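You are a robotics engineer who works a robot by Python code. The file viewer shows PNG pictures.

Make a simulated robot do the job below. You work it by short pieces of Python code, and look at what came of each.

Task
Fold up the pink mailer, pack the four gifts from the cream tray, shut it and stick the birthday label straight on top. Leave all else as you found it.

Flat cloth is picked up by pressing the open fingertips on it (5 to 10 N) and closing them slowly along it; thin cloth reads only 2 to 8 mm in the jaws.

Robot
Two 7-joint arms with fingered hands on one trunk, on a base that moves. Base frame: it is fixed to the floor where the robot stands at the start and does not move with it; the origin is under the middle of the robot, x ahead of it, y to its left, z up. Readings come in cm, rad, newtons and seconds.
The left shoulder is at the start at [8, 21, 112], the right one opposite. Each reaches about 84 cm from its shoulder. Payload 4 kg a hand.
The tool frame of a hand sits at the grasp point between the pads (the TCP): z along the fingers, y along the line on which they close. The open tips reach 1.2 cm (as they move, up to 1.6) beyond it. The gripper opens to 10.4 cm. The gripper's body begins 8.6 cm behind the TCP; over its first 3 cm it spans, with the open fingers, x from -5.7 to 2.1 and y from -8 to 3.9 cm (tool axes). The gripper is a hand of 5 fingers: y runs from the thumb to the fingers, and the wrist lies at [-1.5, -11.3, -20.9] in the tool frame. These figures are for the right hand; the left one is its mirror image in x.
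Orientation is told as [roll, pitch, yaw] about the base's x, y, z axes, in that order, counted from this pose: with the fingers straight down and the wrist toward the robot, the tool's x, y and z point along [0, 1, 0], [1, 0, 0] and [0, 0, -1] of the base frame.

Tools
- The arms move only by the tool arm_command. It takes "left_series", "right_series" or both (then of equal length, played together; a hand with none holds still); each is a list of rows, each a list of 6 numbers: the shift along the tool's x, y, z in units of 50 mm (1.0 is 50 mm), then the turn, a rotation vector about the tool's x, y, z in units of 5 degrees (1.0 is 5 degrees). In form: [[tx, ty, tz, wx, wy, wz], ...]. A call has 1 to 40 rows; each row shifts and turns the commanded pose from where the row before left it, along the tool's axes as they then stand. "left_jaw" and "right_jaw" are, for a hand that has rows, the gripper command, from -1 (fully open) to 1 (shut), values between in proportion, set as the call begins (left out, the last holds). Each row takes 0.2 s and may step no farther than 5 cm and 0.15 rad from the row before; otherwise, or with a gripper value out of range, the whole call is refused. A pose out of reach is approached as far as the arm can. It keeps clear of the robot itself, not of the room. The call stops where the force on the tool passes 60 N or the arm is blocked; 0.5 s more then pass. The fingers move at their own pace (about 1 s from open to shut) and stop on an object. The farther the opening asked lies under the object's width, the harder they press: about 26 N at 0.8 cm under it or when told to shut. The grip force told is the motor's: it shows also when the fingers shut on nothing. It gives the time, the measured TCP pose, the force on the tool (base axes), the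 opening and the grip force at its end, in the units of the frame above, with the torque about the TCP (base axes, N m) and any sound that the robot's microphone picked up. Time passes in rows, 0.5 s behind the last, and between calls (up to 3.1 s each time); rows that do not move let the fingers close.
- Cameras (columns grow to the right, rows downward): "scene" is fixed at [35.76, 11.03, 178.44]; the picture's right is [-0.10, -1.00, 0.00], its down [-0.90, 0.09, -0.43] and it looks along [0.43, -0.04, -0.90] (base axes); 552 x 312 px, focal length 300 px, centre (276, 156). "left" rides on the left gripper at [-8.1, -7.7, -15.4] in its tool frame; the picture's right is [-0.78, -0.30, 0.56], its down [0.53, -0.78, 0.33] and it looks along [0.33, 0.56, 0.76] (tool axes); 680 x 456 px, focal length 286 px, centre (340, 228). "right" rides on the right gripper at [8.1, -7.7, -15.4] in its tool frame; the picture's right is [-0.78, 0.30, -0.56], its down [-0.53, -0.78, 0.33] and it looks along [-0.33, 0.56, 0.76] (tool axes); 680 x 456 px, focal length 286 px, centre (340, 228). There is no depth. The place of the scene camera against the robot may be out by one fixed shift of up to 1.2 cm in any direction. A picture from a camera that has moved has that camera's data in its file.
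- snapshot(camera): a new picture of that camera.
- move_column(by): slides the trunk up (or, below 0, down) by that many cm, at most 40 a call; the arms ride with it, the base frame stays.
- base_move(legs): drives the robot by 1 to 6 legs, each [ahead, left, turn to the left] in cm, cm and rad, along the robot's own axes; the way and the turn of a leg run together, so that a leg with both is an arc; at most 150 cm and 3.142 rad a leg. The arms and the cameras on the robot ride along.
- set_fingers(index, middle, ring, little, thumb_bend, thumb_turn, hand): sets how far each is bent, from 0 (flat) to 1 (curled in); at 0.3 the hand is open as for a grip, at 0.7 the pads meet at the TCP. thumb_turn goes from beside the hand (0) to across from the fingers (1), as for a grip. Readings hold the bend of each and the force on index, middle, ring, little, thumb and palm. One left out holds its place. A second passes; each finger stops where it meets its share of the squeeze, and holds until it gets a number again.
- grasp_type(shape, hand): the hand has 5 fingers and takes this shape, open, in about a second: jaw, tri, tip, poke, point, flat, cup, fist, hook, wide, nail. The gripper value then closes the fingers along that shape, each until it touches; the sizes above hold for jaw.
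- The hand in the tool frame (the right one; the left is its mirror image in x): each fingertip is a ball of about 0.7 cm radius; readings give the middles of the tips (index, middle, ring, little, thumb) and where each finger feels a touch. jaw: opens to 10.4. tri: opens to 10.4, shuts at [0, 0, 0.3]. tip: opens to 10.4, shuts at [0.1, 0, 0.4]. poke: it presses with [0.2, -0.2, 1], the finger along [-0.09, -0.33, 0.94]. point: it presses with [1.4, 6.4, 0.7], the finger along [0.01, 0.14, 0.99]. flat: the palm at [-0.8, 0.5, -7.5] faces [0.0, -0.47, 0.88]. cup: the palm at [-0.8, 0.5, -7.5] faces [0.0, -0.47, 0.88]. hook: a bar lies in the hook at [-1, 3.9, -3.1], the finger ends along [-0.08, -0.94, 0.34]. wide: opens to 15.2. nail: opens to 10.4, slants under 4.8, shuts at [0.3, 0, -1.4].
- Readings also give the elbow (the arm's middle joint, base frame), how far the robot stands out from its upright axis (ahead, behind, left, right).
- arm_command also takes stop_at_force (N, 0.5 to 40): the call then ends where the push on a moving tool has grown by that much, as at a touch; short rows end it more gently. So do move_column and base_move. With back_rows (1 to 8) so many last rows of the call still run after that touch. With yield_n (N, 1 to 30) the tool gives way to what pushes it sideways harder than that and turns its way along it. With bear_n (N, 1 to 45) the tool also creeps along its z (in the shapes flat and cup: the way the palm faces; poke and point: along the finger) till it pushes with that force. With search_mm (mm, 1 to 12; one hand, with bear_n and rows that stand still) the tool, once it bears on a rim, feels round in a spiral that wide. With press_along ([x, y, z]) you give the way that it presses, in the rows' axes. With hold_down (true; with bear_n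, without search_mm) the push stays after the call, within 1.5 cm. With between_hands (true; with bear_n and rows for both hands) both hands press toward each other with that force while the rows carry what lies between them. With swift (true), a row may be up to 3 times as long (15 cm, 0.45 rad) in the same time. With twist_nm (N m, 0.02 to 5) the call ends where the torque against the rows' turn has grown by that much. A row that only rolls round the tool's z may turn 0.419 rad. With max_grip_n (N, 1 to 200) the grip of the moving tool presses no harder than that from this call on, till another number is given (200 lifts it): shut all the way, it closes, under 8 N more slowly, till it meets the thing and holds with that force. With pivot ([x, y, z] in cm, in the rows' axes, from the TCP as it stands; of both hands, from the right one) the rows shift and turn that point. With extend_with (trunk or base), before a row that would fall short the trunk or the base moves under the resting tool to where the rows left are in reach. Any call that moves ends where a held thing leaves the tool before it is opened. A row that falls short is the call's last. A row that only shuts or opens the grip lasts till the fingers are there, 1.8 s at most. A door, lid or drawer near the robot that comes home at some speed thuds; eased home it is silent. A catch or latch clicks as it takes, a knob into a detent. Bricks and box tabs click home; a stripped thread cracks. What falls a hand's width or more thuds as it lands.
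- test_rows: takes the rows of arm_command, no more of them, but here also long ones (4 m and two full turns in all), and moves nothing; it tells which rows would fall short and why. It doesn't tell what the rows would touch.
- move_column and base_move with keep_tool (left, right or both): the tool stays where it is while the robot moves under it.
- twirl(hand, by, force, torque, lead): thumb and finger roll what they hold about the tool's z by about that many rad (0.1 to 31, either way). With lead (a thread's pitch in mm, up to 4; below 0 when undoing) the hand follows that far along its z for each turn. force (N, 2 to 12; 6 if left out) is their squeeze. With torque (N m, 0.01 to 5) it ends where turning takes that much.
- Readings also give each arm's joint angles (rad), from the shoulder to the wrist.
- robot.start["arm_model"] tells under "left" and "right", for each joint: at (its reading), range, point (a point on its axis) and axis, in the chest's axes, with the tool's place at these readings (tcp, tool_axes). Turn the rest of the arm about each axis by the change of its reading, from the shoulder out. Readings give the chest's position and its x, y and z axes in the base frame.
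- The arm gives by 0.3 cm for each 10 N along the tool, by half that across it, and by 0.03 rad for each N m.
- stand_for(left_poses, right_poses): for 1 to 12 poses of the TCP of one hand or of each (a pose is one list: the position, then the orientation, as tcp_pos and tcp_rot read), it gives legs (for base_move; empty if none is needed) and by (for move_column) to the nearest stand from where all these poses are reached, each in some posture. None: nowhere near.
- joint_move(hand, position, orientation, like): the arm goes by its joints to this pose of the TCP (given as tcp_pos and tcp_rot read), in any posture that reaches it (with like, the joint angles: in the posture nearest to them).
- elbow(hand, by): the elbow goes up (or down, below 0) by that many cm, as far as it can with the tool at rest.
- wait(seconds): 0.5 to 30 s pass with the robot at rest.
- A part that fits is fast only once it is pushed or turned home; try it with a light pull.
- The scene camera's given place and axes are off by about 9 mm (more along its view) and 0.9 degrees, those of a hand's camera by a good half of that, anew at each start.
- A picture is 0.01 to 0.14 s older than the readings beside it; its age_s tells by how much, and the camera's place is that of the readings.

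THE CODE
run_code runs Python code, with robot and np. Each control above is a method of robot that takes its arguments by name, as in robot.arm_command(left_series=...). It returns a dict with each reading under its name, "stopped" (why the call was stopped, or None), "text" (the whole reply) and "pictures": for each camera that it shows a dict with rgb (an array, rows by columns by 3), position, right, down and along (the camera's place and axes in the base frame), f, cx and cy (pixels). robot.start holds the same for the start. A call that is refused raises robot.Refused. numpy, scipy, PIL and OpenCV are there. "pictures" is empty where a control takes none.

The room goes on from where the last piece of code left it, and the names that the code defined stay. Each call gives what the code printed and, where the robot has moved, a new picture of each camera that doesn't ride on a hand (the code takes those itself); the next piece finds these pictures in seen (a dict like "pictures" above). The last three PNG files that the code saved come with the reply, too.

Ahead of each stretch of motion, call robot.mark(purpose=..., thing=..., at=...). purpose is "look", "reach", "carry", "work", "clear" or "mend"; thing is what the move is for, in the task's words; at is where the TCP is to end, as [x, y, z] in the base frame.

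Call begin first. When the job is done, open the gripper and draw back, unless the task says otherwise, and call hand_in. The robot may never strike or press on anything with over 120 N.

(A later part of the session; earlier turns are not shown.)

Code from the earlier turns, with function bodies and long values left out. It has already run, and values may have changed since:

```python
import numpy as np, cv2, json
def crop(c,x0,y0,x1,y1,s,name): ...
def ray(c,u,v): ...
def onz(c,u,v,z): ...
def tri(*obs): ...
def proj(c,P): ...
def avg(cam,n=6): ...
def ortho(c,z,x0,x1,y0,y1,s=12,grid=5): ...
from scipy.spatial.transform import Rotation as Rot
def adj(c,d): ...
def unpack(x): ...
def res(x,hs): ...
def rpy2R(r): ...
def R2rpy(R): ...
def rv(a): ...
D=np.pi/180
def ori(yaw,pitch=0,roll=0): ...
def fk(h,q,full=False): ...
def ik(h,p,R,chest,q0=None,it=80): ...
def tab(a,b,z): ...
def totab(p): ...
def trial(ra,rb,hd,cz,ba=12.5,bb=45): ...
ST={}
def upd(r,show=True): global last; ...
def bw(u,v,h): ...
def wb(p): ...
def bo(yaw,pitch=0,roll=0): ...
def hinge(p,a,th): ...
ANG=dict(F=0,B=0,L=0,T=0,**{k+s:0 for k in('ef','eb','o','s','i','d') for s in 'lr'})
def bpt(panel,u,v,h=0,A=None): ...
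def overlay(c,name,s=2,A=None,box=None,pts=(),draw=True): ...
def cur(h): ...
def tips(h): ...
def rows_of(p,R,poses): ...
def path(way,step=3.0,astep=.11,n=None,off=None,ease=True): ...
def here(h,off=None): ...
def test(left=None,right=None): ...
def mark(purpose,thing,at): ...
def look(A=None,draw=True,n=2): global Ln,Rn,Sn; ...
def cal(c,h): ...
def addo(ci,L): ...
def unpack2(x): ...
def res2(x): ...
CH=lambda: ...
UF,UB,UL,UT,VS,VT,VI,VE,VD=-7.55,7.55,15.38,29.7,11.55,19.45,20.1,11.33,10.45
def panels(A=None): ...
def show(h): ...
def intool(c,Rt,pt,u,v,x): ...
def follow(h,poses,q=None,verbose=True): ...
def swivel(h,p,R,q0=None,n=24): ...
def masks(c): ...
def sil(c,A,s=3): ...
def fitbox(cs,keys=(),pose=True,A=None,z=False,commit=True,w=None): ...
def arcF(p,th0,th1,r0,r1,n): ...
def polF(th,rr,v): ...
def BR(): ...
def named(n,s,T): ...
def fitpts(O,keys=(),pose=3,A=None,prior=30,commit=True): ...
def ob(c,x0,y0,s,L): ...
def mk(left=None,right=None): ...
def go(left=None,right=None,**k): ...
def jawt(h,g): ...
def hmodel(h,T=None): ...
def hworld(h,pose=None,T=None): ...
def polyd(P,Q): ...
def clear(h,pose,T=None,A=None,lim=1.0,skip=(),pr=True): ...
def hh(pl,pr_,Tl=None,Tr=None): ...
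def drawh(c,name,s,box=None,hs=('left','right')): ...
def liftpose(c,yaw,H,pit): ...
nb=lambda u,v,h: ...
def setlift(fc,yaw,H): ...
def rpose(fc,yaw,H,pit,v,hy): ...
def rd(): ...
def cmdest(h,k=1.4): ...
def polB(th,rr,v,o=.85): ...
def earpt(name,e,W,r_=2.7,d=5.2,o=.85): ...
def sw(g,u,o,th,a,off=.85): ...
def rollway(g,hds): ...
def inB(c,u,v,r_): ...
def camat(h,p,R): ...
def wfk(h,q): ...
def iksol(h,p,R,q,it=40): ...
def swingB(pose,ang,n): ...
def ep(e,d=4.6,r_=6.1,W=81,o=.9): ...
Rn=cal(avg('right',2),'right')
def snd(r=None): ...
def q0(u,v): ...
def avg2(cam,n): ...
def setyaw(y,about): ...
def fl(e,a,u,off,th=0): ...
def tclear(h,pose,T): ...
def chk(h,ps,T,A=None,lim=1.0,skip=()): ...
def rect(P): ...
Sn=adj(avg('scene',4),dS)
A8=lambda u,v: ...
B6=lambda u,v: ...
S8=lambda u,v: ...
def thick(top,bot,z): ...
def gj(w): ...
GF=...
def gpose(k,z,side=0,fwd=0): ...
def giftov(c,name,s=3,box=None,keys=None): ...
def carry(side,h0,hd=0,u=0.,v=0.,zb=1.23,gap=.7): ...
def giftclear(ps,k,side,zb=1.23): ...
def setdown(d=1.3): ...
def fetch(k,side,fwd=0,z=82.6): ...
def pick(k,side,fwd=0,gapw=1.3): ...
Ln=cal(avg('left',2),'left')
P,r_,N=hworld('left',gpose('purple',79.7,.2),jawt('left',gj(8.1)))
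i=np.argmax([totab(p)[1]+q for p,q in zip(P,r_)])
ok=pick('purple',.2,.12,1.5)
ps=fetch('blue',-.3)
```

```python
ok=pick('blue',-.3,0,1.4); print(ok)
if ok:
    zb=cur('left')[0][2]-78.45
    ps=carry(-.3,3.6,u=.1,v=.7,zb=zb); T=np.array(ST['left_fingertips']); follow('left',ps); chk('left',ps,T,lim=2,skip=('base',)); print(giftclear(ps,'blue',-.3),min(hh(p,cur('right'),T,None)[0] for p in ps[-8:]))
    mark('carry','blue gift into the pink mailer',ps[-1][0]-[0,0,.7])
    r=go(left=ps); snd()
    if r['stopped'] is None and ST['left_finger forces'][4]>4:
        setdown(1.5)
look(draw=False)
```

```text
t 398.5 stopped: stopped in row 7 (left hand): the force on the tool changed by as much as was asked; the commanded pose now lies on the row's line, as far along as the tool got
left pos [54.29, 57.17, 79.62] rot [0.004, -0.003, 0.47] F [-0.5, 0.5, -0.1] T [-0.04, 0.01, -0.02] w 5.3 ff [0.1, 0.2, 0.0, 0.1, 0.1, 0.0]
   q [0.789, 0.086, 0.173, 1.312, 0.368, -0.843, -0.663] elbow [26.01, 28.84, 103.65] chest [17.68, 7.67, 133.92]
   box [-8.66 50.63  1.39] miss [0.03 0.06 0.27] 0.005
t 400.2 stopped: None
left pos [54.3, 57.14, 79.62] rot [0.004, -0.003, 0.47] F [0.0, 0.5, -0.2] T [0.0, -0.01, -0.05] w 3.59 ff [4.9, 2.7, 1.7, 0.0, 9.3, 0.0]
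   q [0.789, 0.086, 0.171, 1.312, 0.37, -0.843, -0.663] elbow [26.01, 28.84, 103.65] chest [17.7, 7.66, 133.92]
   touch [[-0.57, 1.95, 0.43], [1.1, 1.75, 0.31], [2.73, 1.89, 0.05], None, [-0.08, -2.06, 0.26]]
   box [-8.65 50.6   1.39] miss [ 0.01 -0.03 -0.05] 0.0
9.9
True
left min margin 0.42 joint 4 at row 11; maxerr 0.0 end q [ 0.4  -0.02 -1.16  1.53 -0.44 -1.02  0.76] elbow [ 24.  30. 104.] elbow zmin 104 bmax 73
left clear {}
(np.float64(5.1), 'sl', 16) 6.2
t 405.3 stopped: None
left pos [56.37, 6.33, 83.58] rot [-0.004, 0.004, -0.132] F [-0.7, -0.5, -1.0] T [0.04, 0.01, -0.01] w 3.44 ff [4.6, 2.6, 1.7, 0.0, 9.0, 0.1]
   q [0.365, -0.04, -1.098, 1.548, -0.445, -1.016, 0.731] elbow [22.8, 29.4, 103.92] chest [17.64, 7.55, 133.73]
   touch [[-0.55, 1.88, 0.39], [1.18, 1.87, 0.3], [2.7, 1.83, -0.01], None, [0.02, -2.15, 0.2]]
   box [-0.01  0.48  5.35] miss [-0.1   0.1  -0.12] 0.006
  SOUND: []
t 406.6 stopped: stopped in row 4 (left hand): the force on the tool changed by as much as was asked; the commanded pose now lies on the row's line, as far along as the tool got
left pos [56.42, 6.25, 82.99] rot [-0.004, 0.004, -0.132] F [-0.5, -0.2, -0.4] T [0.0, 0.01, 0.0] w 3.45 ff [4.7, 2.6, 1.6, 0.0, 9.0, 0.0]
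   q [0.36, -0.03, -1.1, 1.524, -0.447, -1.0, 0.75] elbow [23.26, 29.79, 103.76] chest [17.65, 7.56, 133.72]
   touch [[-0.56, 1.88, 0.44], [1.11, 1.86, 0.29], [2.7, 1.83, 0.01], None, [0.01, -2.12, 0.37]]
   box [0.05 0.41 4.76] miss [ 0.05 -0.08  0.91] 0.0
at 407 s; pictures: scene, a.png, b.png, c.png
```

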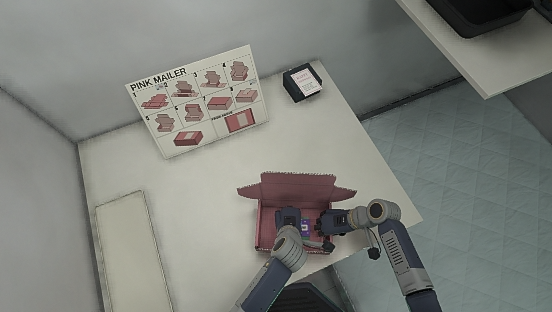

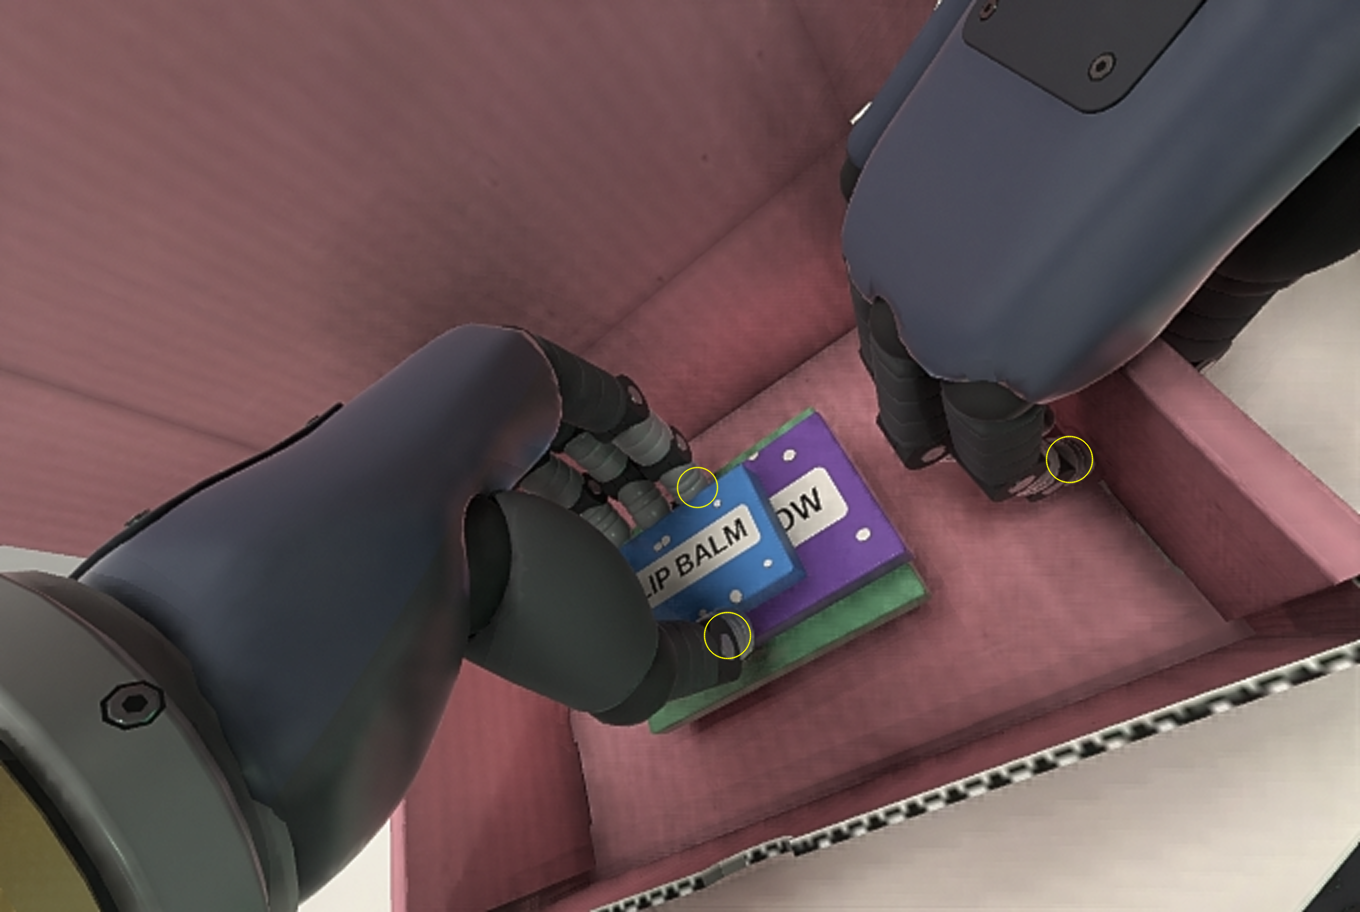

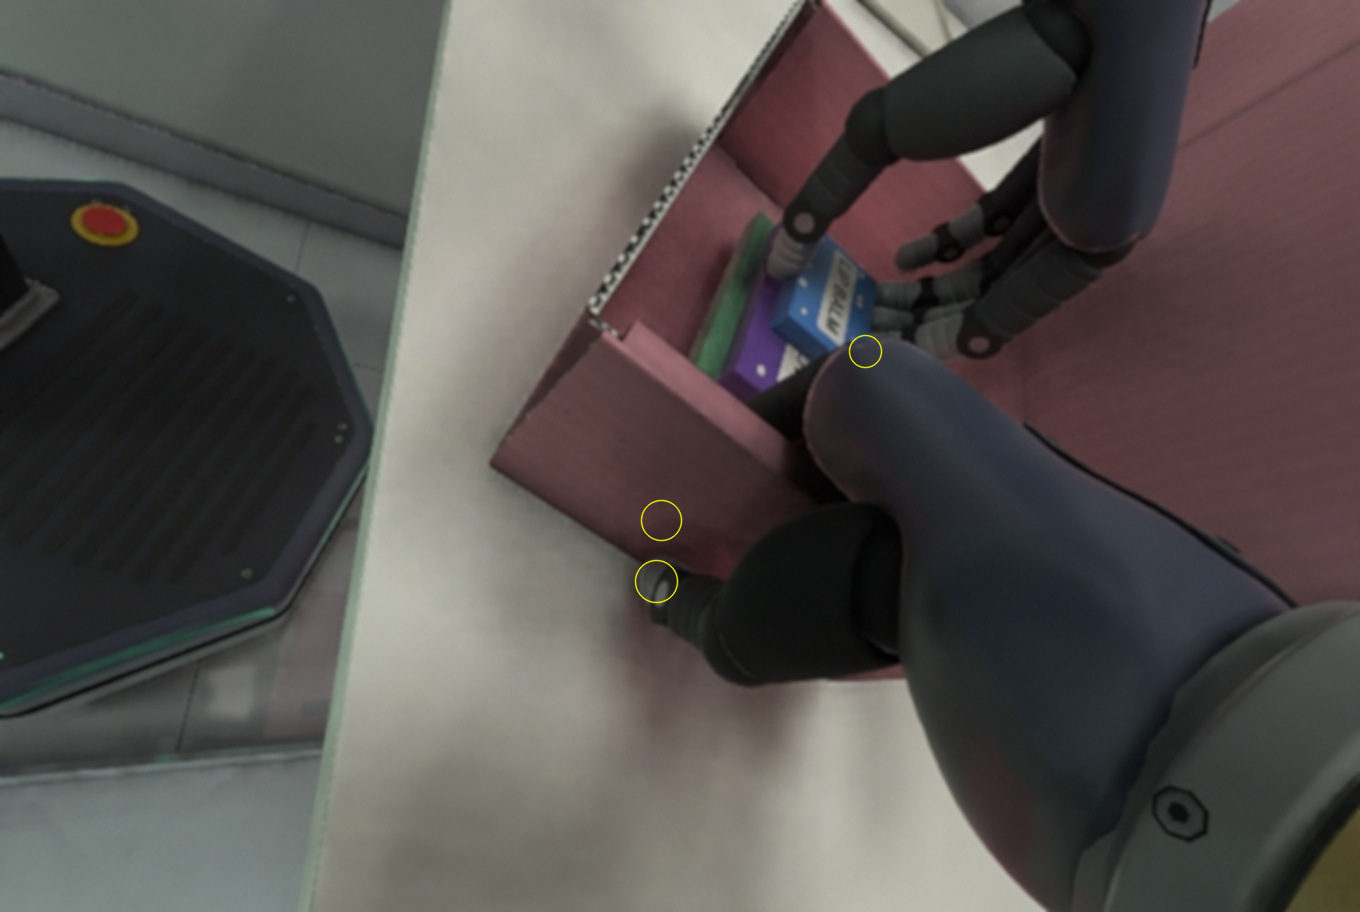

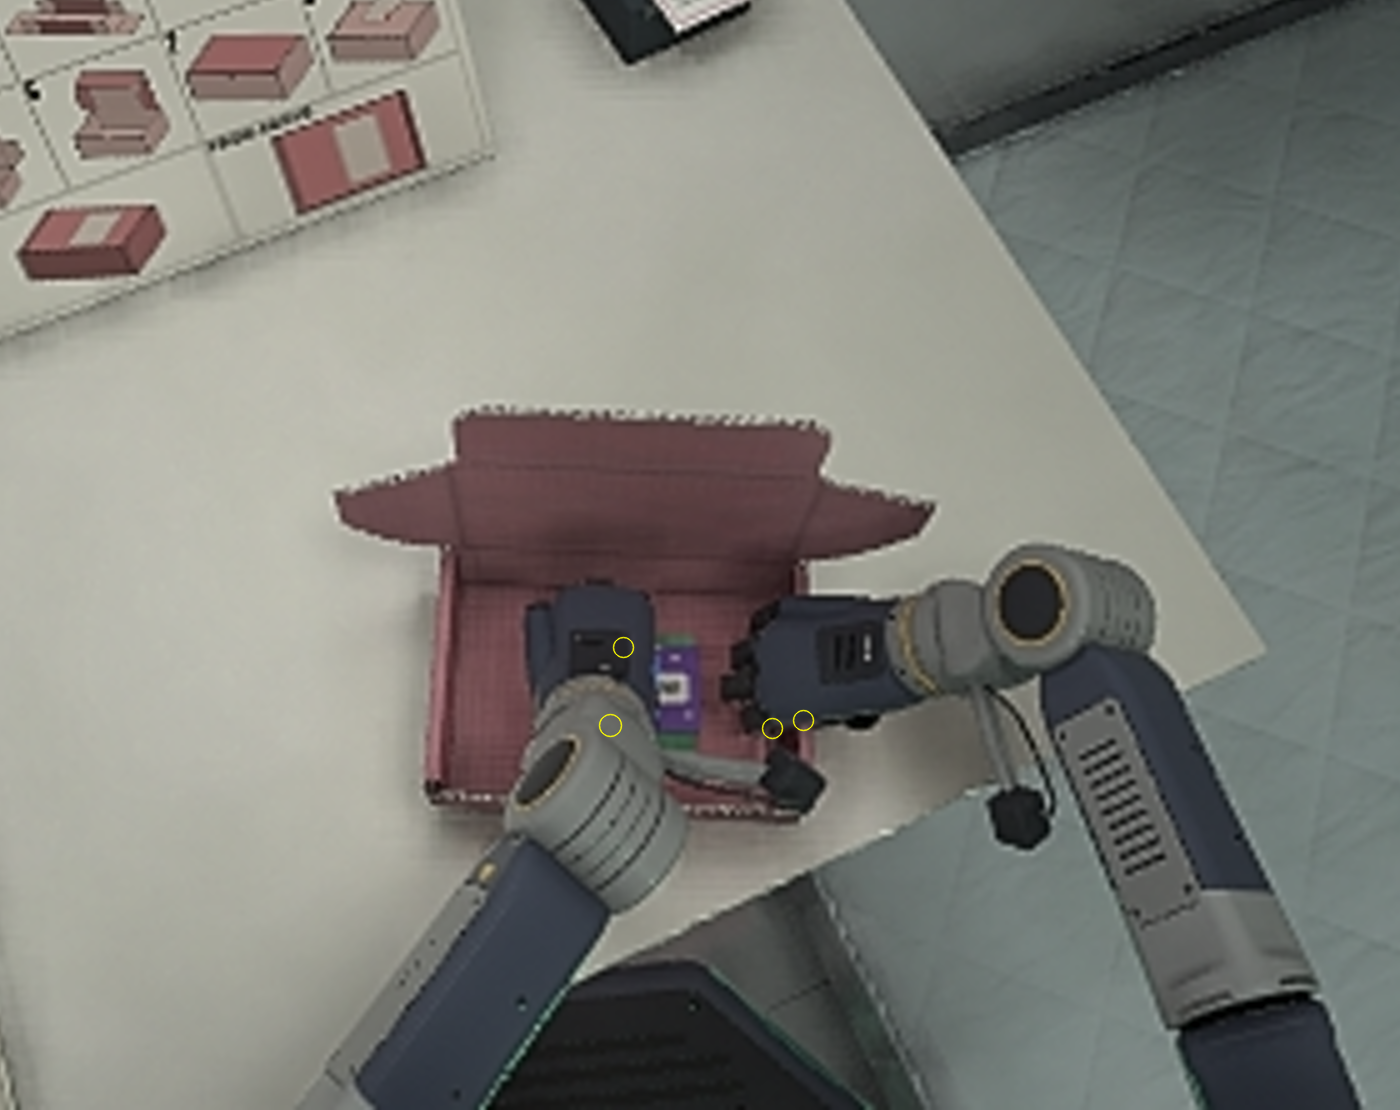

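```python
O=ob(Sn,170,90,5,[('dA',1,335,494),('dA',-1,934,507),('fw',-1,810,818),('fw',1,430,799),('tf',1,427,790),('tf',-1,814,806),('tuck',1,455,463),('tuck',-1,823,478),('tb',1,441,548),('tb',-1,807,566)])+ob(Rn,0,0,2,[('tf',-1,600,335),('sf',-1,491,464),('fw',-1,591,318)])+ob(Ln,0,0,2,[('fn',-1,797,853),('sif',-1,1355,578)])
fitpts(O,keys=('F','B','L'))
TJ=jawt('right',.05); TH=TJ[4]
def dpt(g,dl,d,s,off=.85,L=None):
    k='dl' if g>0 else 'dr'; A={k:dl}
    if L is not None: A['L']=L
    return bpt(k,UL+s,g*(VD+d),-off,A),A
RS=bo(0,0,65)
SW=[(-8,5.0,7.2),(15,5.0,7.2),(40,5.0,7.3),(65,4.9,7.8),(90,4.8,8.5),(108,4.7,9.1),(125,4.6,9.5)]
for dl,d,s in SW:
    P,A=dpt(-1,dl,d,s); pose=(P-RS@TH,RS); print(dl,wb(P).round(1),clear('right',pose,TJ,A,1.2,(),False),hh(cur('left'),pose,None,TJ))
fin=(bw(7.4,-6.3,17.3),RS); print(clear('right',fin,jawt('right',.88),{'dr':178},1.2,(),False),hh(cur('left'),fin,None,jawt('right',.88)))
p0,R0=cur('right'); Pst=dpt(-1,-8,5.0,7.2)[0]-RS@TH
stopA=(Pst+BR()@np.array([.8,-4.5,1.8]),RS)
way=[(p0,R0),(bw(-.9,-12,4),R0),(bw(-.7,-13,10.5),bo(88,-3,0)),(bw(1.5,-20,14.5),bo(60,-8,22)),(bw(8,-24,16.5),bo(25,-5,48)),stopA]
psr=path(way,step=3,astep=.13); print(len(psr)); o=follow('right',psr); chk('right',psr[1:],TJ,lim=1.5); print(min(hh(cur('left'),p,None,TJ) for p in psr))
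psw=path([(stopA[0]+RS@TH,RS)]+[(dpt(-1,*k)[0],RS) for k in SW],off=TH,step=1.5); o2=follow('right',psw,o[-1][3]); o3=follow('right',path([psw[-1],fin]),o2[-1][3])
def lidrot(pose,phi):
    H=bpt('B',UL,0); Q=rv(BR()@np.array([0,-phi*D,0])); return H+Q@(pose[0]-H),Q@pose[1]
o4=follow('right',[lidrot(fin,a) for a in(7,14,21,28,35)],o3[-1][3]); print(wb(lidrot(fin,35)[0]).round(1))
test(right=psr+psw[:14])
```

```text
rms cm 0.17 c [56.24  5.81 78.23] yaw -0.138 tilt deg [0. 0.] {'F': '87+-1', 'B': '93+-7', 'L': '-7+-11'}
  worst [('fn', -1, np.float64(0.47)), ('sf', -1, np.float64(0.4)), ('fw', -1, np.float64(0.36)), ('sif', -1, np.float64(0.29))]
-8 [  9.2 -15.3  14.9] [('dr', 'thumb', np.float64(-0.8))] (np.float64(14.8), 'if', 'ttip')
15 [  7.2 -15.5  15. ] [('dr', 'thumb', np.float64(-0.4))] (np.float64(14.4), 'if', 'ttip')
40 [  5.1 -14.8  15.3] [('dr', 'ttip', np.float64(0.2))] (np.float64(12.5), 'cam', 'thumb')
65 [  3.7 -13.3  15.9] [('dr', 'ttip', np.float64(0.1))] (np.float64(10.4), 'cam', 'thumb')
90 [  3.  -11.3  16.6] [('L', 'itip', np.float64(1.0)), ('dr', 'ttip', np.float64(0.1))] (np.float64(8.6), 'cam', 'thumb')
108 [ 3.1 -9.8 17.2] [('L', 'itip', np.float64(1.0)), ('dr', 'ttip', np.float64(0.2))] (np.float64(7.9), 'cam', 'thumb')
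125 [ 3.6 -8.5 17.6] [('dr', 'ttip', np.float64(0.1))] (np.float64(7.5), 'palm', 'ttip')
[('L', 'itip', np.float64(-0.2)), ('dr', 'itip', np.float64(-0.0))] (np.float64(6.5), 'palm', 'ttip')
22
right min margin 0.06 joint 1 at row 21; maxerr 0.0 end q [-1.81 -0.29  2.21  1.26  1.48 -1.17 -0.28] elbow [ 26. -21. 105.] elbow zmin 105 bmax 25
right clear {'ir': (0.9, 'mtip', 2), 'sr': (0.9, 'mtip', 2), 'dr': (-0.2, 'lf', 7)}
(np.float64(4.4), 'cam', 'if')
right min margin 0.05 joint 1 at row 3; maxerr 0.0 end q [-1.65  0.26  2.25  1.61  1.04 -1.3  -0.31] elbow [ 23.  -5. 105.] elbow zmin 104 bmax 40
right min margin 0.20 joint 1 at row 2; maxerr 0.0 end q [-1.67  0.28  2.19  1.59  1.02 -1.23 -0.3 ] elbow [ 23.  -4. 105.] elbow zmin 105 bmax 40
right min margin -0.02 joint 3 at row 4; maxerr 0.0 end q [-1.71  0.45  2.58  1.39  1.42 -1.5  -1.28] elbow [ 22.   1. 107.] elbow zmin 106 bmax 45
[ 1.9 -6.3 15.7]
every row is in reach
right fingertips at the last pose, as now bent (base frame): [[63.1, -3.9, 96.0], [62.9, -4.7, 94.5], [62.8, -5.6, 93.0], [62.5, -7.4, 92.2], [61.0, -4.0, 95.6]]
at 407 s; pictures: scene
```

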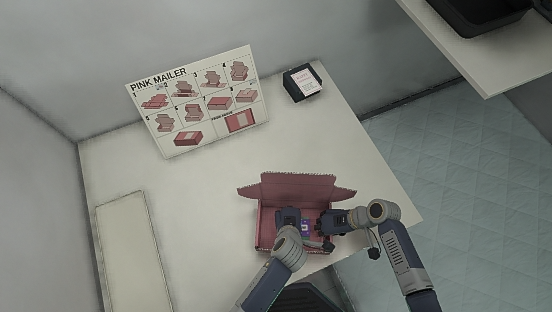

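```python
ANG.update(B=89.5,L=0); fitpts(O,keys=('F','L'))
for nm,pose,q in(('stopA',stopA,o[-1][3]),('fin',fin,o3[-1][3]),('fin35',lidrot(fin,35),o4[-1][3])):
    print(nm); swivel('right',*pose,q0=q,n=12)
```

```text
rms cm 0.17 c [56.24  5.82 78.23] yaw -0.138 tilt deg [0. 0.] {'F': '87+-1', 'L': '-2+-1'}
  worst [('fn', -1, np.float64(0.47)), ('sf', -1, np.float64(0.4)), ('fw', -1, np.float64(0.36)), ('sif', -1, np.float64(0.29))]
stopA
-11 m -1.23 j5 [ 38. -40. 128.] [-2.05 -1.32  0.58  1.26  4.09 -0.74 -1.49]
-10 m -0.97 j5 [ 35. -41. 126.] [-1.96 -1.25  0.71  1.26  3.83 -0.66 -1.37]
-9 m -0.70 j5 [ 32. -41. 123.] [-1.88 -1.18  0.83  1.26  3.57 -0.6  -1.22]
-8 m -0.43 j5 [ 30. -40. 121.] [-1.81 -1.1   0.93  1.26  3.3  -0.57 -1.05]
-7 m -0.16 j5 [ 28. -40. 119.] [-1.75 -1.03  1.03  1.26  3.03 -0.57 -0.88]
-6 m 0.11 j5 [ 27. -38. 117.] [-1.7  -0.94  1.13  1.26  2.76 -0.6  -0.72]
-5 m 0.22 j1 [ 25. -36. 114.] [-1.65 -0.85  1.24  1.26  2.49 -0.65 -0.56]
-4 m 0.26 j1 [ 24. -34. 112.] [-1.6  -0.74  1.37  1.26  2.23 -0.73 -0.44]
-3 m 0.29 j1 [ 24. -31. 109.] [-1.58 -0.61  1.53  1.26  1.99 -0.84 -0.34]
-2 m 0.27 j1 [ 24. -27. 107.] [-1.59 -0.48  1.72  1.26  1.78 -0.96 -0.29]
-1 m 0.20 j1 [ 25. -24. 105.] [-1.67 -0.37  1.95  1.26  1.61 -1.08 -0.27]
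0 m 0.06 j1 [ 26. -21. 105.] [-1.81 -0.29  2.21  1.26  1.48 -1.17 -0.28]
0 m 0.06 j1 [ 26. -21. 105.] [-1.81 -0.29  2.21  1.26  1.48 -1.17 -0.28]
1 m -0.12 j1 [ 27. -19. 104.] [-1.99 -0.24  2.48  1.26  1.39 -1.24 -0.29]
2 m -0.32 j1 [ 27. -18. 104.] [-2.19 -0.21  2.75  1.26  1.33 -1.29 -0.3 ]
3 m -0.54 j1 [ 28. -16. 104.] [-2.4  -0.2   3.01  1.26  1.27 -1.33 -0.31]
4 m -0.75 j1 [ 29. -15. 104.] [-2.62 -0.2   3.28  1.26  1.21 -1.37 -0.33]
5 m -0.99 j3 [ 30. -14. 104.] [-2.83 -0.21  3.55  1.26  1.15 -1.41 -0.34]
6 m -1.25 j3 [ 31. -13. 104.] [-3.03 -0.24  3.82  1.26  1.08 -1.46 -0.37]
7 m -1.52 j3 [ 33. -11. 105.] [-3.21 -0.29  4.09  1.26  0.99 -1.52 -0.4 ]
8 m -1.78 j3 [ 35. -10. 106.] [-3.35 -0.37  4.35  1.26  0.86 -1.59 -0.46]
9 m -2.01 j3 [ 38.  -8. 107.] [-3.42 -0.49  4.58  1.26  0.69 -1.68 -0.54]
10 m -2.21 j3 [ 42.  -7. 110.] [-3.43 -0.62  4.77  1.26  0.49 -1.75 -0.66]
11 m -2.38 j3 [ 45.  -6. 112.] [-3.4  -0.76  4.94  1.26  0.27 -1.81 -0.79]
fin
-11 m -0.56 j3 [ 55. -20. 132.] [ 0.22  1.46  3.12  1.59 -0.93 -1.32 -1.94]
-10 m -0.40 j3 [ 55. -14. 132.] [ 0.03  1.44  2.96  1.59 -0.77 -1.46 -1.82]
-9 m -0.24 j3 [ 55.  -9. 130.] [-0.15  1.4   2.81  1.59 -0.6  -1.57 -1.68]
-8 m -0.10 j3 [ 53.  -3. 128.] [-0.32  1.32  2.67  1.59 -0.41 -1.66 -1.52]
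-7 m 0.03 j3 [ 50.   1. 125.] [-0.48  1.23  2.54  1.59 -0.22 -1.72 -1.35]
-6 m 0.14 j3 [ 47.   4. 122.] [-0.63  1.12  2.42  1.59 -0.02 -1.74 -1.17]
-5 m 0.25 j3 [ 43.   6. 119.] [-0.77  1.    2.32  1.59  0.19 -1.72 -0.99]
-4 m 0.33 j3 [ 38.   6. 115.] [-0.92  0.86  2.23  1.59  0.39 -1.67 -0.82]
-3 m 0.41 j3 [ 34.   5. 112.] [-1.07  0.71  2.16  1.59  0.58 -1.59 -0.65]
-2 m 0.45 j3 [ 29.   3. 109.] [-1.24  0.55  2.11  1.59  0.75 -1.47 -0.51]
-1 m 0.43 j1 [ 25.  -1. 107.] [-1.43  0.4   2.11  1.59  0.9  -1.34 -0.39]
0 m 0.20 j1 [ 23.  -4. 105.] [-1.67  0.28  2.19  1.59  1.02 -1.23 -0.3 ]
0 m 0.20 j1 [ 23.  -4. 105.] [-1.67  0.28  2.19  1.59  1.02 -1.23 -0.3 ]
1 m -0.06 j1 [ 21.  -7. 105.] [-1.93  0.21  2.35  1.59  1.1  -1.14 -0.25]
2 m -0.33 j1 [ 21.  -9. 104.] [-2.19  0.17  2.55  1.59  1.15 -1.08 -0.22]
3 m -0.59 j1 [ 20. -10. 104.] [-2.46  0.15  2.77  1.59  1.18 -1.04 -0.2 ]
4 m -0.86 j1 [ 20. -11. 104.] [-2.72  0.14  2.99  1.59  1.21 -1.   -0.18]
5 m -1.12 j1 [ 20. -12. 104.] [-2.99  0.13  3.22  1.59  1.24 -0.97 -0.17]
6 m -1.38 j1 [ 19. -14. 104.] [-3.25  0.14  3.44  1.59  1.26 -0.94 -0.15]
7 m -1.65 j1 [ 19. -15. 104.] [-3.52  0.16  3.66  1.59  1.3  -0.9  -0.14]
8 m -1.92 j1 [ 19. -17. 105.] [-3.78  0.19  3.87  1.59  1.34 -0.84 -0.12]
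9 m -2.18 j1 [ 19. -19. 105.] [-4.05  0.26  4.05  1.59  1.41 -0.75 -0.1 ]
10 m -2.43 j1 [ 19. -23. 106.] [-4.29  0.36  4.15  1.59  1.52 -0.63 -0.07]
11 m -2.62 j1 [ 20. -28. 108.] [-4.49  0.5   4.18  1.59  1.68 -0.47 -0.08]
fin35
-11 m -0.60 j3 [ 51. -22. 121.] [ 0.33  1.08  3.17  1.38 -1.05 -1.78 -2.58]
-10 m -0.49 j3 [ 52. -17. 121.] [ 0.15  1.07  3.06  1.38 -0.83 -1.91 -2.48]
-9 m -0.39 j3 [ 52. -12. 121.] [-0.02  1.05  2.96  1.38 -0.6  -2.01 -2.35]
-8 m -0.30 j3 [ 51.  -8. 120.] [-0.19  1.02  2.86  1.38 -0.36 -2.07 -2.21]
-7 m -0.22 j3 [ 49.  -4. 118.] [-0.35  0.97  2.78  1.38 -0.11 -2.11 -2.05]
-6 m -0.14 j3 [ 47.  -1. 117.] [-0.5   0.92  2.7   1.38  0.14 -2.1  -1.89]
-5 m -0.07 j3 [ 44.   2. 115.] [-0.67  0.86  2.64  1.38  0.39 -2.07 -1.73]
-4 m -0.01 j3 [ 40.   4. 114.] [-0.84  0.78  2.58  1.38  0.63 -2.   -1.59]
-3 m 0.03 j3 [ 35.   5. 112.] [-1.02  0.7   2.53  1.38  0.86 -1.89 -1.47]
-2 m 0.06 j3 [ 30.   4. 110.] [-1.23  0.61  2.51  1.38  1.07 -1.77 -1.38]
-1 m 0.04 j3 [ 26.   3. 109.] [-1.46  0.52  2.52  1.38  1.26 -1.63 -1.32]
0 m -0.01 j3 [ 22.   1. 107.] [-1.71  0.44  2.58  1.38  1.43 -1.49 -1.29]
0 m -0.01 j3 [ 22.   1. 107.] [-1.71  0.44  2.58  1.38  1.43 -1.49 -1.29]
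1 m -0.11 j1 [ 20.  -2. 107.] [-1.98  0.38  2.67  1.38  1.57 -1.37 -1.28]
2 m -0.38 j1 [ 18.  -5. 106.] [-2.25  0.34  2.8   1.38  1.7  -1.27 -1.29]
3 m -0.66 j1 [ 16.  -7. 106.] [-2.53  0.31  2.95  1.38  1.82 -1.18 -1.31]
4 m -0.94 j1 [ 15. -10. 106.] [-2.8   0.3   3.11  1.38  1.93 -1.1  -1.33]
5 m -1.21 j1 [ 14. -12. 106.] [-3.08  0.31  3.28  1.38  2.05 -1.02 -1.37]
6 m -1.48 j1 [ 14. -15. 106.] [-3.35  0.33  3.43  1.38  2.18 -0.95 -1.42]
7 m -1.74 j1 [ 14. -18. 106.] [-3.6   0.36  3.56  1.38  2.34 -0.88 -1.5 ]
8 m -1.98 j1 [ 15. -21. 107.] [-3.84  0.4   3.66  1.38  2.53 -0.81 -1.6 ]
9 m -2.19 j1 [ 15. -24. 108.] [-4.06  0.46  3.73  1.38  2.75 -0.76 -1.73]
10 m -2.38 j1 [ 17. -27. 109.] [-4.24  0.52  3.76  1.38  2.99 -0.73 -1.88]
11 m -2.54 j1 [ 19. -30. 110.] [-4.41  0.58  3.78  1.38  3.24 -0.73 -2.04]
at 407 s; pictures: none, as the robot has not moved
```

```python
def swv(h,p,R,q,steps,d=.1):
    ch=CH(); C=rv([0,0,ch[3]]); pc=C.T@(p-np.array(ch[:3])); Rc=C.T@R; q=np.array(q,float); nprev=None
    for i in range(abs(steps)+1):
        for k in range(6):
            pp,RR_,P,A=fk(h,q,True); e=np.r_[(pc-pp)/30,Rot.from_matrix(Rc@RR_.T).as_rotvec()]
            J=np.vstack([np.cross(A,pp-P).T/30,A.T]); q=q+J.T@np.linalg.solve(J@J.T+1e-4*np.eye(6),e)
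        if i==abs(steps): break
        nl=np.linalg.svd(J)[2][-1]
        if nprev is None: nl=nl*np.sign(nl[2])*np.sign(steps)
        elif nl@nprev<0: nl=-nl
        nprev=nl; q=q+d*nl
    return q,C@P[3]+np.array(ch[:3])
fin=(bpt('L',UL+9.5,-6.3,.15),RS)
Pst=dpt(-1,-12,5.0,7.2)[0]-RS@TH
stopA=(Pst+BR()@np.array([.6,-4.5,1.8]),RS)
way=[(p0,R0),(bw(-1.1,-12,4),R0),(bw(-1.6,-13.2,10.8),bo(88,-3,0)),(bw(-.8,-20,14),bo(68,-6,15)),(bw(6.5,-25,16),bo(30,-5,44)),stopA]
psr=path(way,step=3,astep=.13); print(len(psr)); chk('right',psr[1:],TJ,lim=1.5); print(min(hh(cur('left'),p,None,TJ) for p in psr))
SW[0]=(-12,5.0,7.2)
psw=path([(stopA[0]+RS@TH,RS)]+[(dpt(-1,*k)[0],RS) for k in SW],off=TH,step=1.5)
rest=psw+path([psw[-1],fin])+[lidrot(fin,a) for a in(7,14,21,28,35)]
for st in(0,-4,-8,-12):
    q,el=swv('right',p0,R0,ST['right_joint angles'],st); print('now',st,q.round(2),el.round(1)); oo=follow('right',psr+rest,q); print('    at stopA',oo[len(psr)-1][3].round(2),'fin',oo[-6][3].round(2))
```

```text
22
right clear {'ir': (0.8, 'mtip', 2), 'sr': (0.8, 'mtip', 2), 'or': (1.4, 'mtip', 2)}
(np.float64(3.7), 'cam', 'if')
now 0 [-1.72 -0.22  1.58  1.36  0.89 -1.29 -1.54] [ 24.4 -20.3 104.5]
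right min margin 0.01 joint 3 at row 44; maxerr 0.0 end q [-1.7   0.44  2.56  1.39  1.42 -1.49 -1.28] elbow [ 22.   1. 107.] elbow zmin 104 bmax 45
    at stopA [-1.82 -0.3   2.2   1.25  1.5  -1.15 -0.27] fin [-1.65  0.27  2.16  1.58  1.03 -1.21 -0.29]
now -4 [-1.78 -0.42  1.39  1.36  1.1  -1.13 -1.42] [ 26.  -26.1 106.5]
right min margin 0.06 joint 3 at row 44; maxerr 0.0 end q [-1.48  0.51  2.51  1.39  1.28 -1.61 -1.31] elbow [ 26.   3. 108.] elbow zmin 104 bmax 46
    at stopA [-1.67 -0.39  1.91  1.25  1.64 -1.05 -0.27] fin [-1.31  0.47  2.08  1.58  0.83 -1.4  -0.44]
now -8 [-1.88 -0.61  1.23  1.36  1.3  -0.94 -1.34] [ 29.  -31.  109.6]
right min margin 0.01 joint 1 at row 0; maxerr 0.0 end q [-0.51 -0.36  0.45  1.39  2.36 -0.86 -1.5 ] elbow [ 14. -19. 106.] elbow zmin 106 bmax 29
    at stopA [-1.6  -0.57  1.6   1.25  1.92 -0.88 -0.32] fin [-1.24 -0.39  1.06  1.58  1.55 -0.59 -0.07]
now -12 [-2.01 -0.79  1.08  1.36  1.52 -0.74 -1.3 ] [ 33.1 -34.2 113.4]
right min margin -0.12 joint 1 at row 0; maxerr 0.0 end q [-0.59 -0.38  0.49  1.39  2.42 -0.84 -1.53] elbow [ 14. -20. 106.] elbow zmin 106 bmax 28
    at stopA [-1.63 -0.75  1.36  1.25  2.27 -0.71 -0.45] fin [-1.58 -0.69  1.01  1.58  2.09 -0.26 -0.27]
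at 407 s; pictures: none, as the robot has not moved
```

```python
mark('work','hold the pink mailer down',cur('left')[0])
upd(robot.arm_command(left_series=[[0.]*6]*3,bear_n=10,hold_down=True)); show('left')
p0,R0=cur('right'); way[0]=(p0,R0); psr=[(p0,R0)]+path(way,step=3,astep=.13)
mark('reach','right dust flap of the lid',stopA[0])
go(right=psr,right_jaw=.05,max_grip_n=18); snd(); show('left')
look()
```

```text
t 407.5 stopped: None
left pos [56.57, 6.21, 82.87] rot [-0.007, -0.006, -0.131] F [-0.3, 0.5, 11.2] T [-0.04, -0.06, 0.06] w 3.53 ff [10.9, 2.5, 1.2, 0.1, 11.0, 0.0]
   q [0.36, -0.031, -1.096, 1.517, -0.452, -0.984, 0.754] elbow [22.94, 29.47, 104.25] chest [17.42, 7.55, 133.67]
   touch [[-0.75, 2.17, 0.77], [1.06, 1.87, 0.34], [2.75, 1.94, -0.02], None, [-0.04, -2.27, 0.45]]
t 414.2 stopped: None
right pos [67.12, -15.79, 94.83] rot [1.133, 0.003, -0.138] F [0.4, 0.0, 0.4] T [-0.03, 0.04, -0.01] w 5.03 ff [0.0, 0.0, 0.0, 0.1, 0.0, 0.0]
   q [-1.658, -0.398, 1.89, 1.25, 1.653, -1.04, -0.278] elbow [24.5, -24.65, 105.79] chest [17.49, 7.55, 133.82]
   box [ 13.75 -19.9   16.6 ] miss [ 0.12 -0.02 -0.26] 0.003
  SOUND: []
left pos [56.6, 6.05, 82.94] rot [-0.007, -0.006, -0.131] F [-0.9, -0.4, 9.3] T [-0.06, -0.11, -0.02] w 3.4 ff [11.7, 2.6, 0.7, 0.0, 9.3, 0.1]
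   q [0.358, -0.031, -1.096, 1.517, -0.452, -0.984, 0.757] elbow [23.31, 29.74, 103.96] chest [17.49, 7.55, 133.82]
   touch [[-0.74, 2.16, 0.82], [1.1, 1.79, 0.33], [2.71, 1.85, 0.0], None, [0.05, -2.22, 0.36]]
at 414 s; pictures: scene, a.png, b.png, c.png
```

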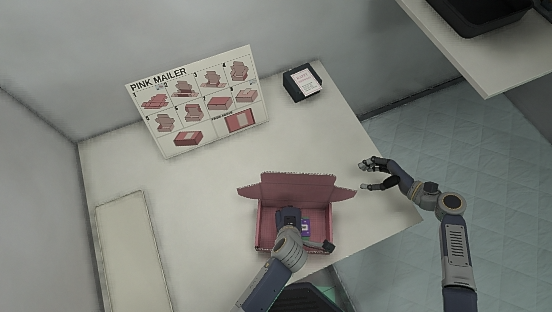

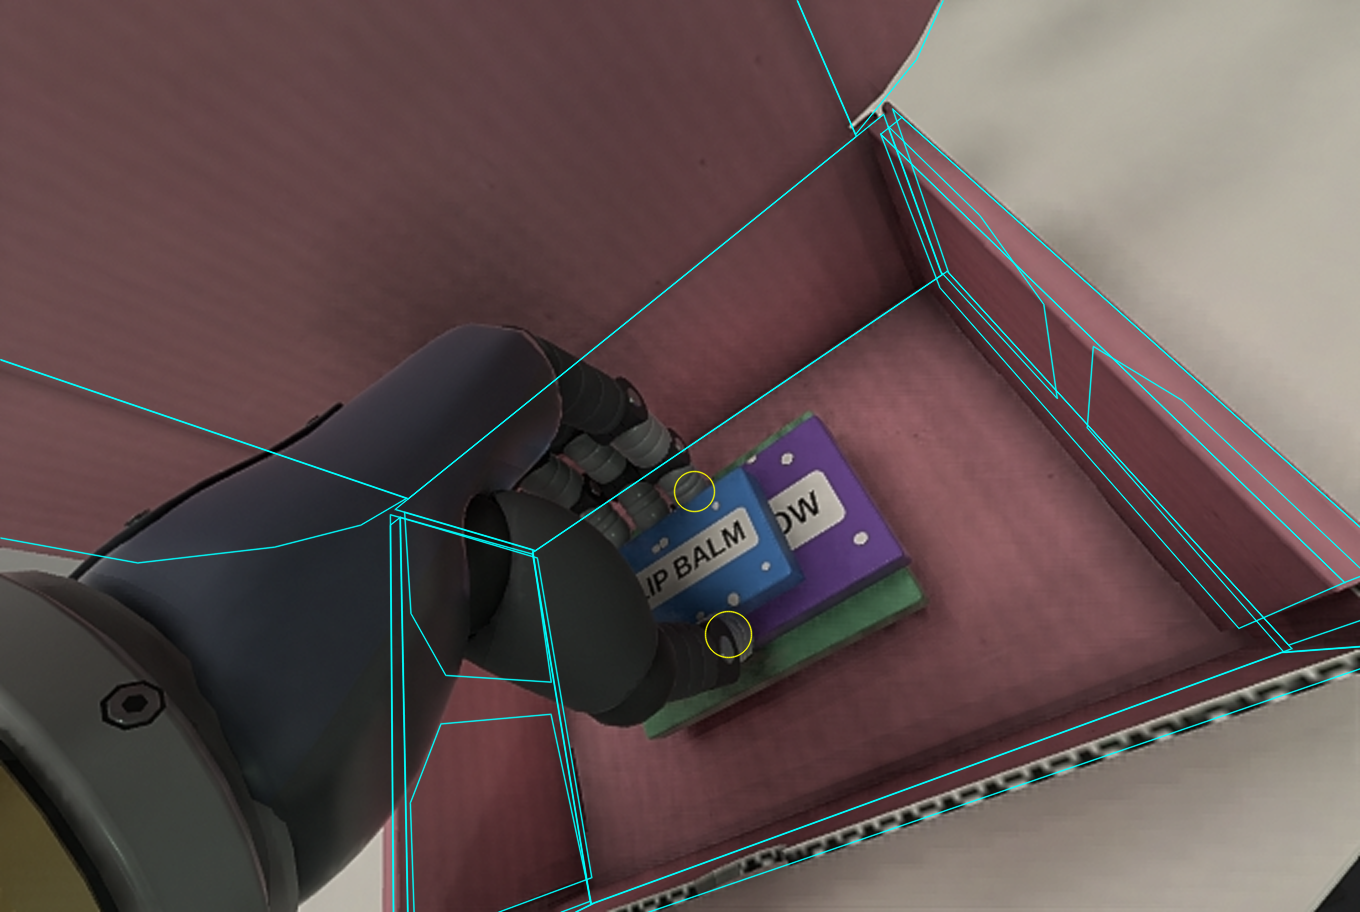

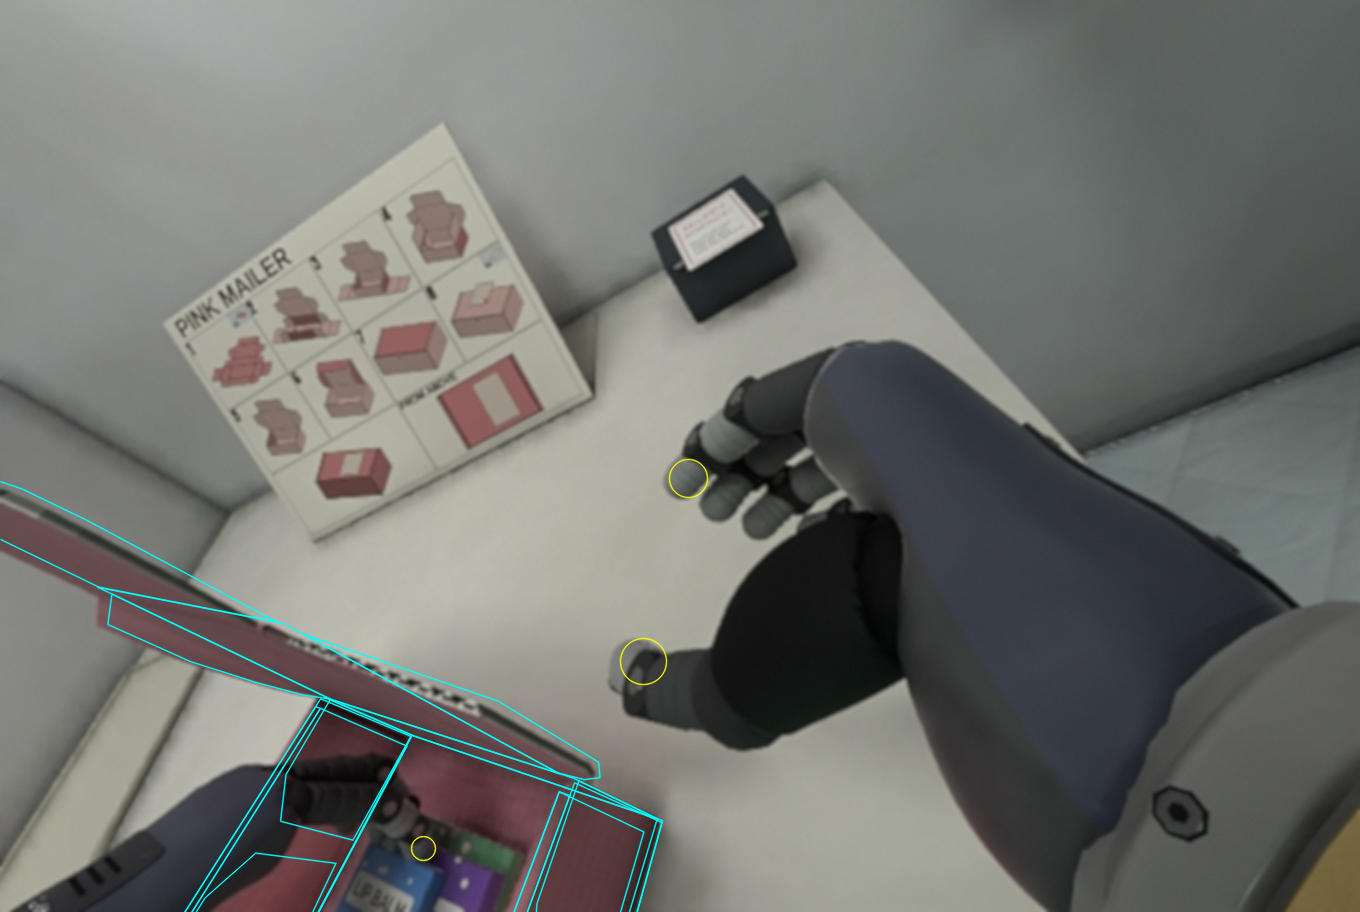

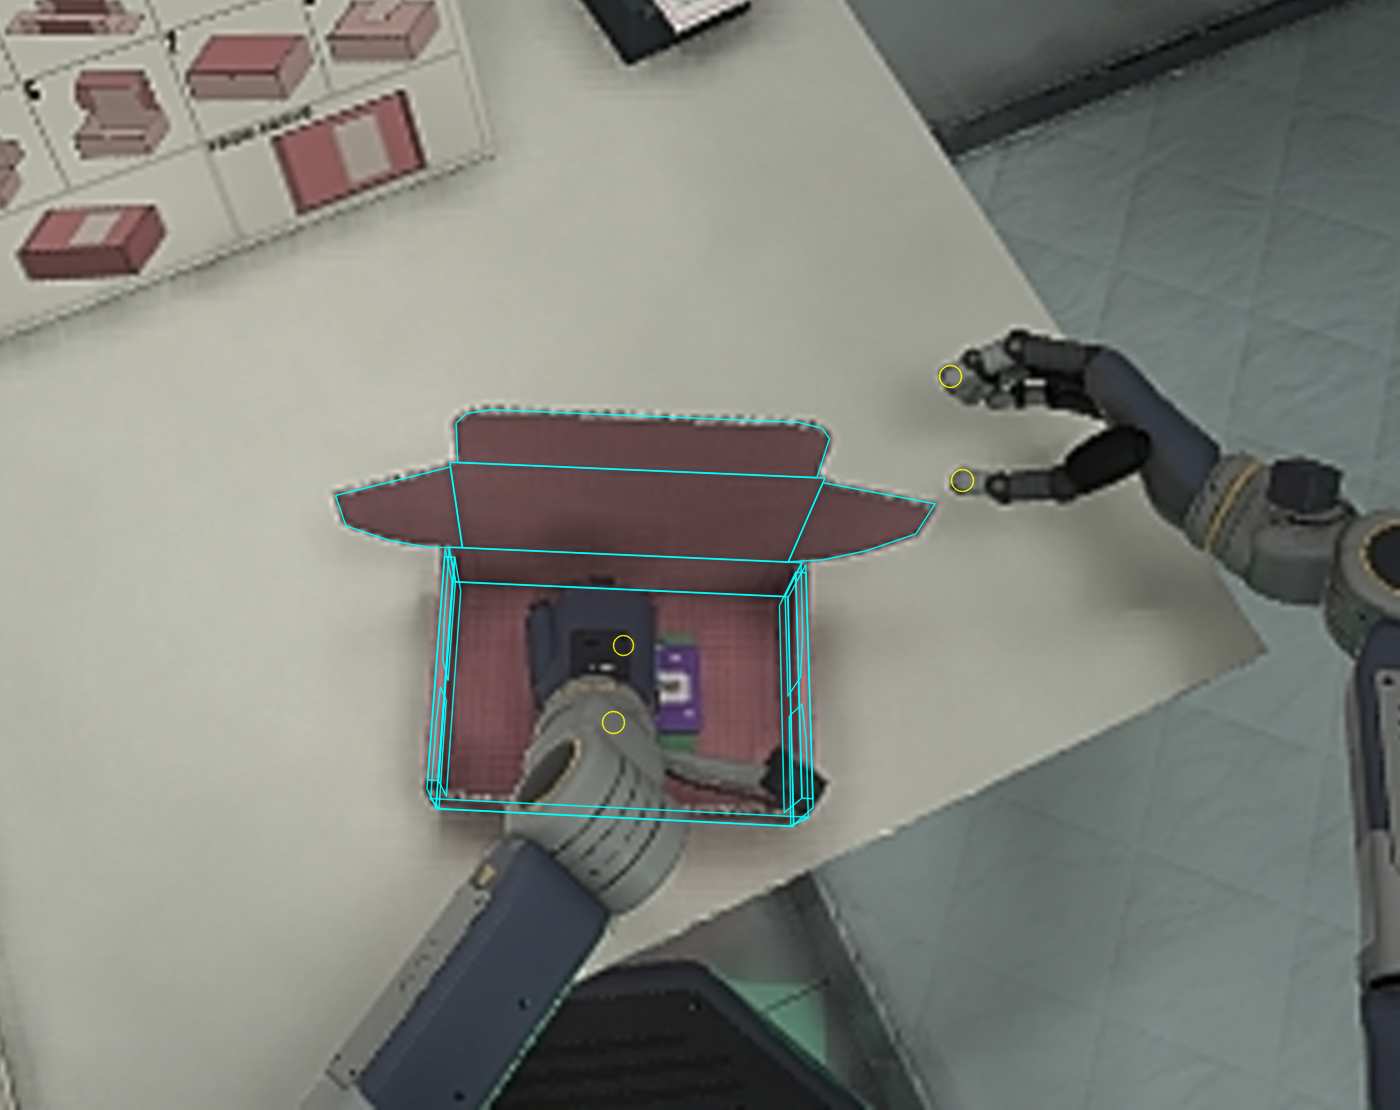

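```python
LAB3=Rn
mark('work','right dust flap of the lid',psw[-1][0])
upd(robot.elbow(hand='right',by=4)); show('right')
psw=path([here('right',TH)]+[(dpt(-1,*k)[0],RS) for k in SW[:5]],off=TH,step=1.5)
oo=follow('right',psw+path([psw[-1],fin])+[lidrot(fin,a) for a in(7,14,21,28,35)])
if min(x[0] for x in oo)>.1:
    go(right=psw); show('left'); ANG['dr']=90
look()
```

```text
t 415.4 stopped: None
right pos [67.16, -15.77, 94.86] rot [1.133, 0.003, -0.135] F [1.0, -1.1, 0.1] T [-0.01, 0.04, -0.03] w 5.03 ff [0.0, 0.1, 0.0, 0.0, 0.0, 0.1]
   q [-1.597, -0.623, 1.52, 1.253, 2.009, -0.82, -0.346] elbow [24.23, -31.32, 109.41] chest [17.49, 7.54, 133.77]
right min margin 0.24 joint 1 at row 0; maxerr 0.0 end q [-0.55 -0.36  0.47  1.38  2.38 -0.85 -1.51] elbow [ 14. -19. 106.] elbow zmin 106 bmax 29
t 418.5 stopped: None
right pos [60.82, -6.86, 94.83] rot [1.132, -0.005, -0.146] F [4.2, -4.6, -0.2] T [-0.01, 0.04, 0.11] w 4.94 ff [0.0, 0.0, 0.0, 0.0, 5.1, 0.1]
   q [-1.178, -0.552, 1.016, 1.574, 1.847, -0.607, -0.276] elbow [17.64, -27.84, 108.97] chest [17.62, 7.48, 133.89]
   touch [None, None, None, None, [0.11, -3.69, 1.01]]
   box [  6.28 -11.92  16.6 ] miss [-0.19 -0.37 -0.02] 0.009
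left pos [56.58, 6.2, 82.9] rot [-0.002, 0.005, -0.134] F [-2.1, 1.6, 10.4] T [0.03, 0.2, -0.05] w 3.48 ff [3.9, 3.0, 1.1, 0.0, 15.6, 0.0]
   q [0.356, -0.024, -1.1, 1.515, -0.442, -0.997, 0.754] elbow [23.13, 29.45, 103.72] chest [17.62, 7.48, 133.89]
   touch [[-0.69, 1.84, 0.4], [0.95, 1.73, 0.32], [2.68, 1.76, -0.1], None, [-0.1, -2.67, 0.64]]
at 418 s; pictures: scene, a.png, b.png, c.png
```

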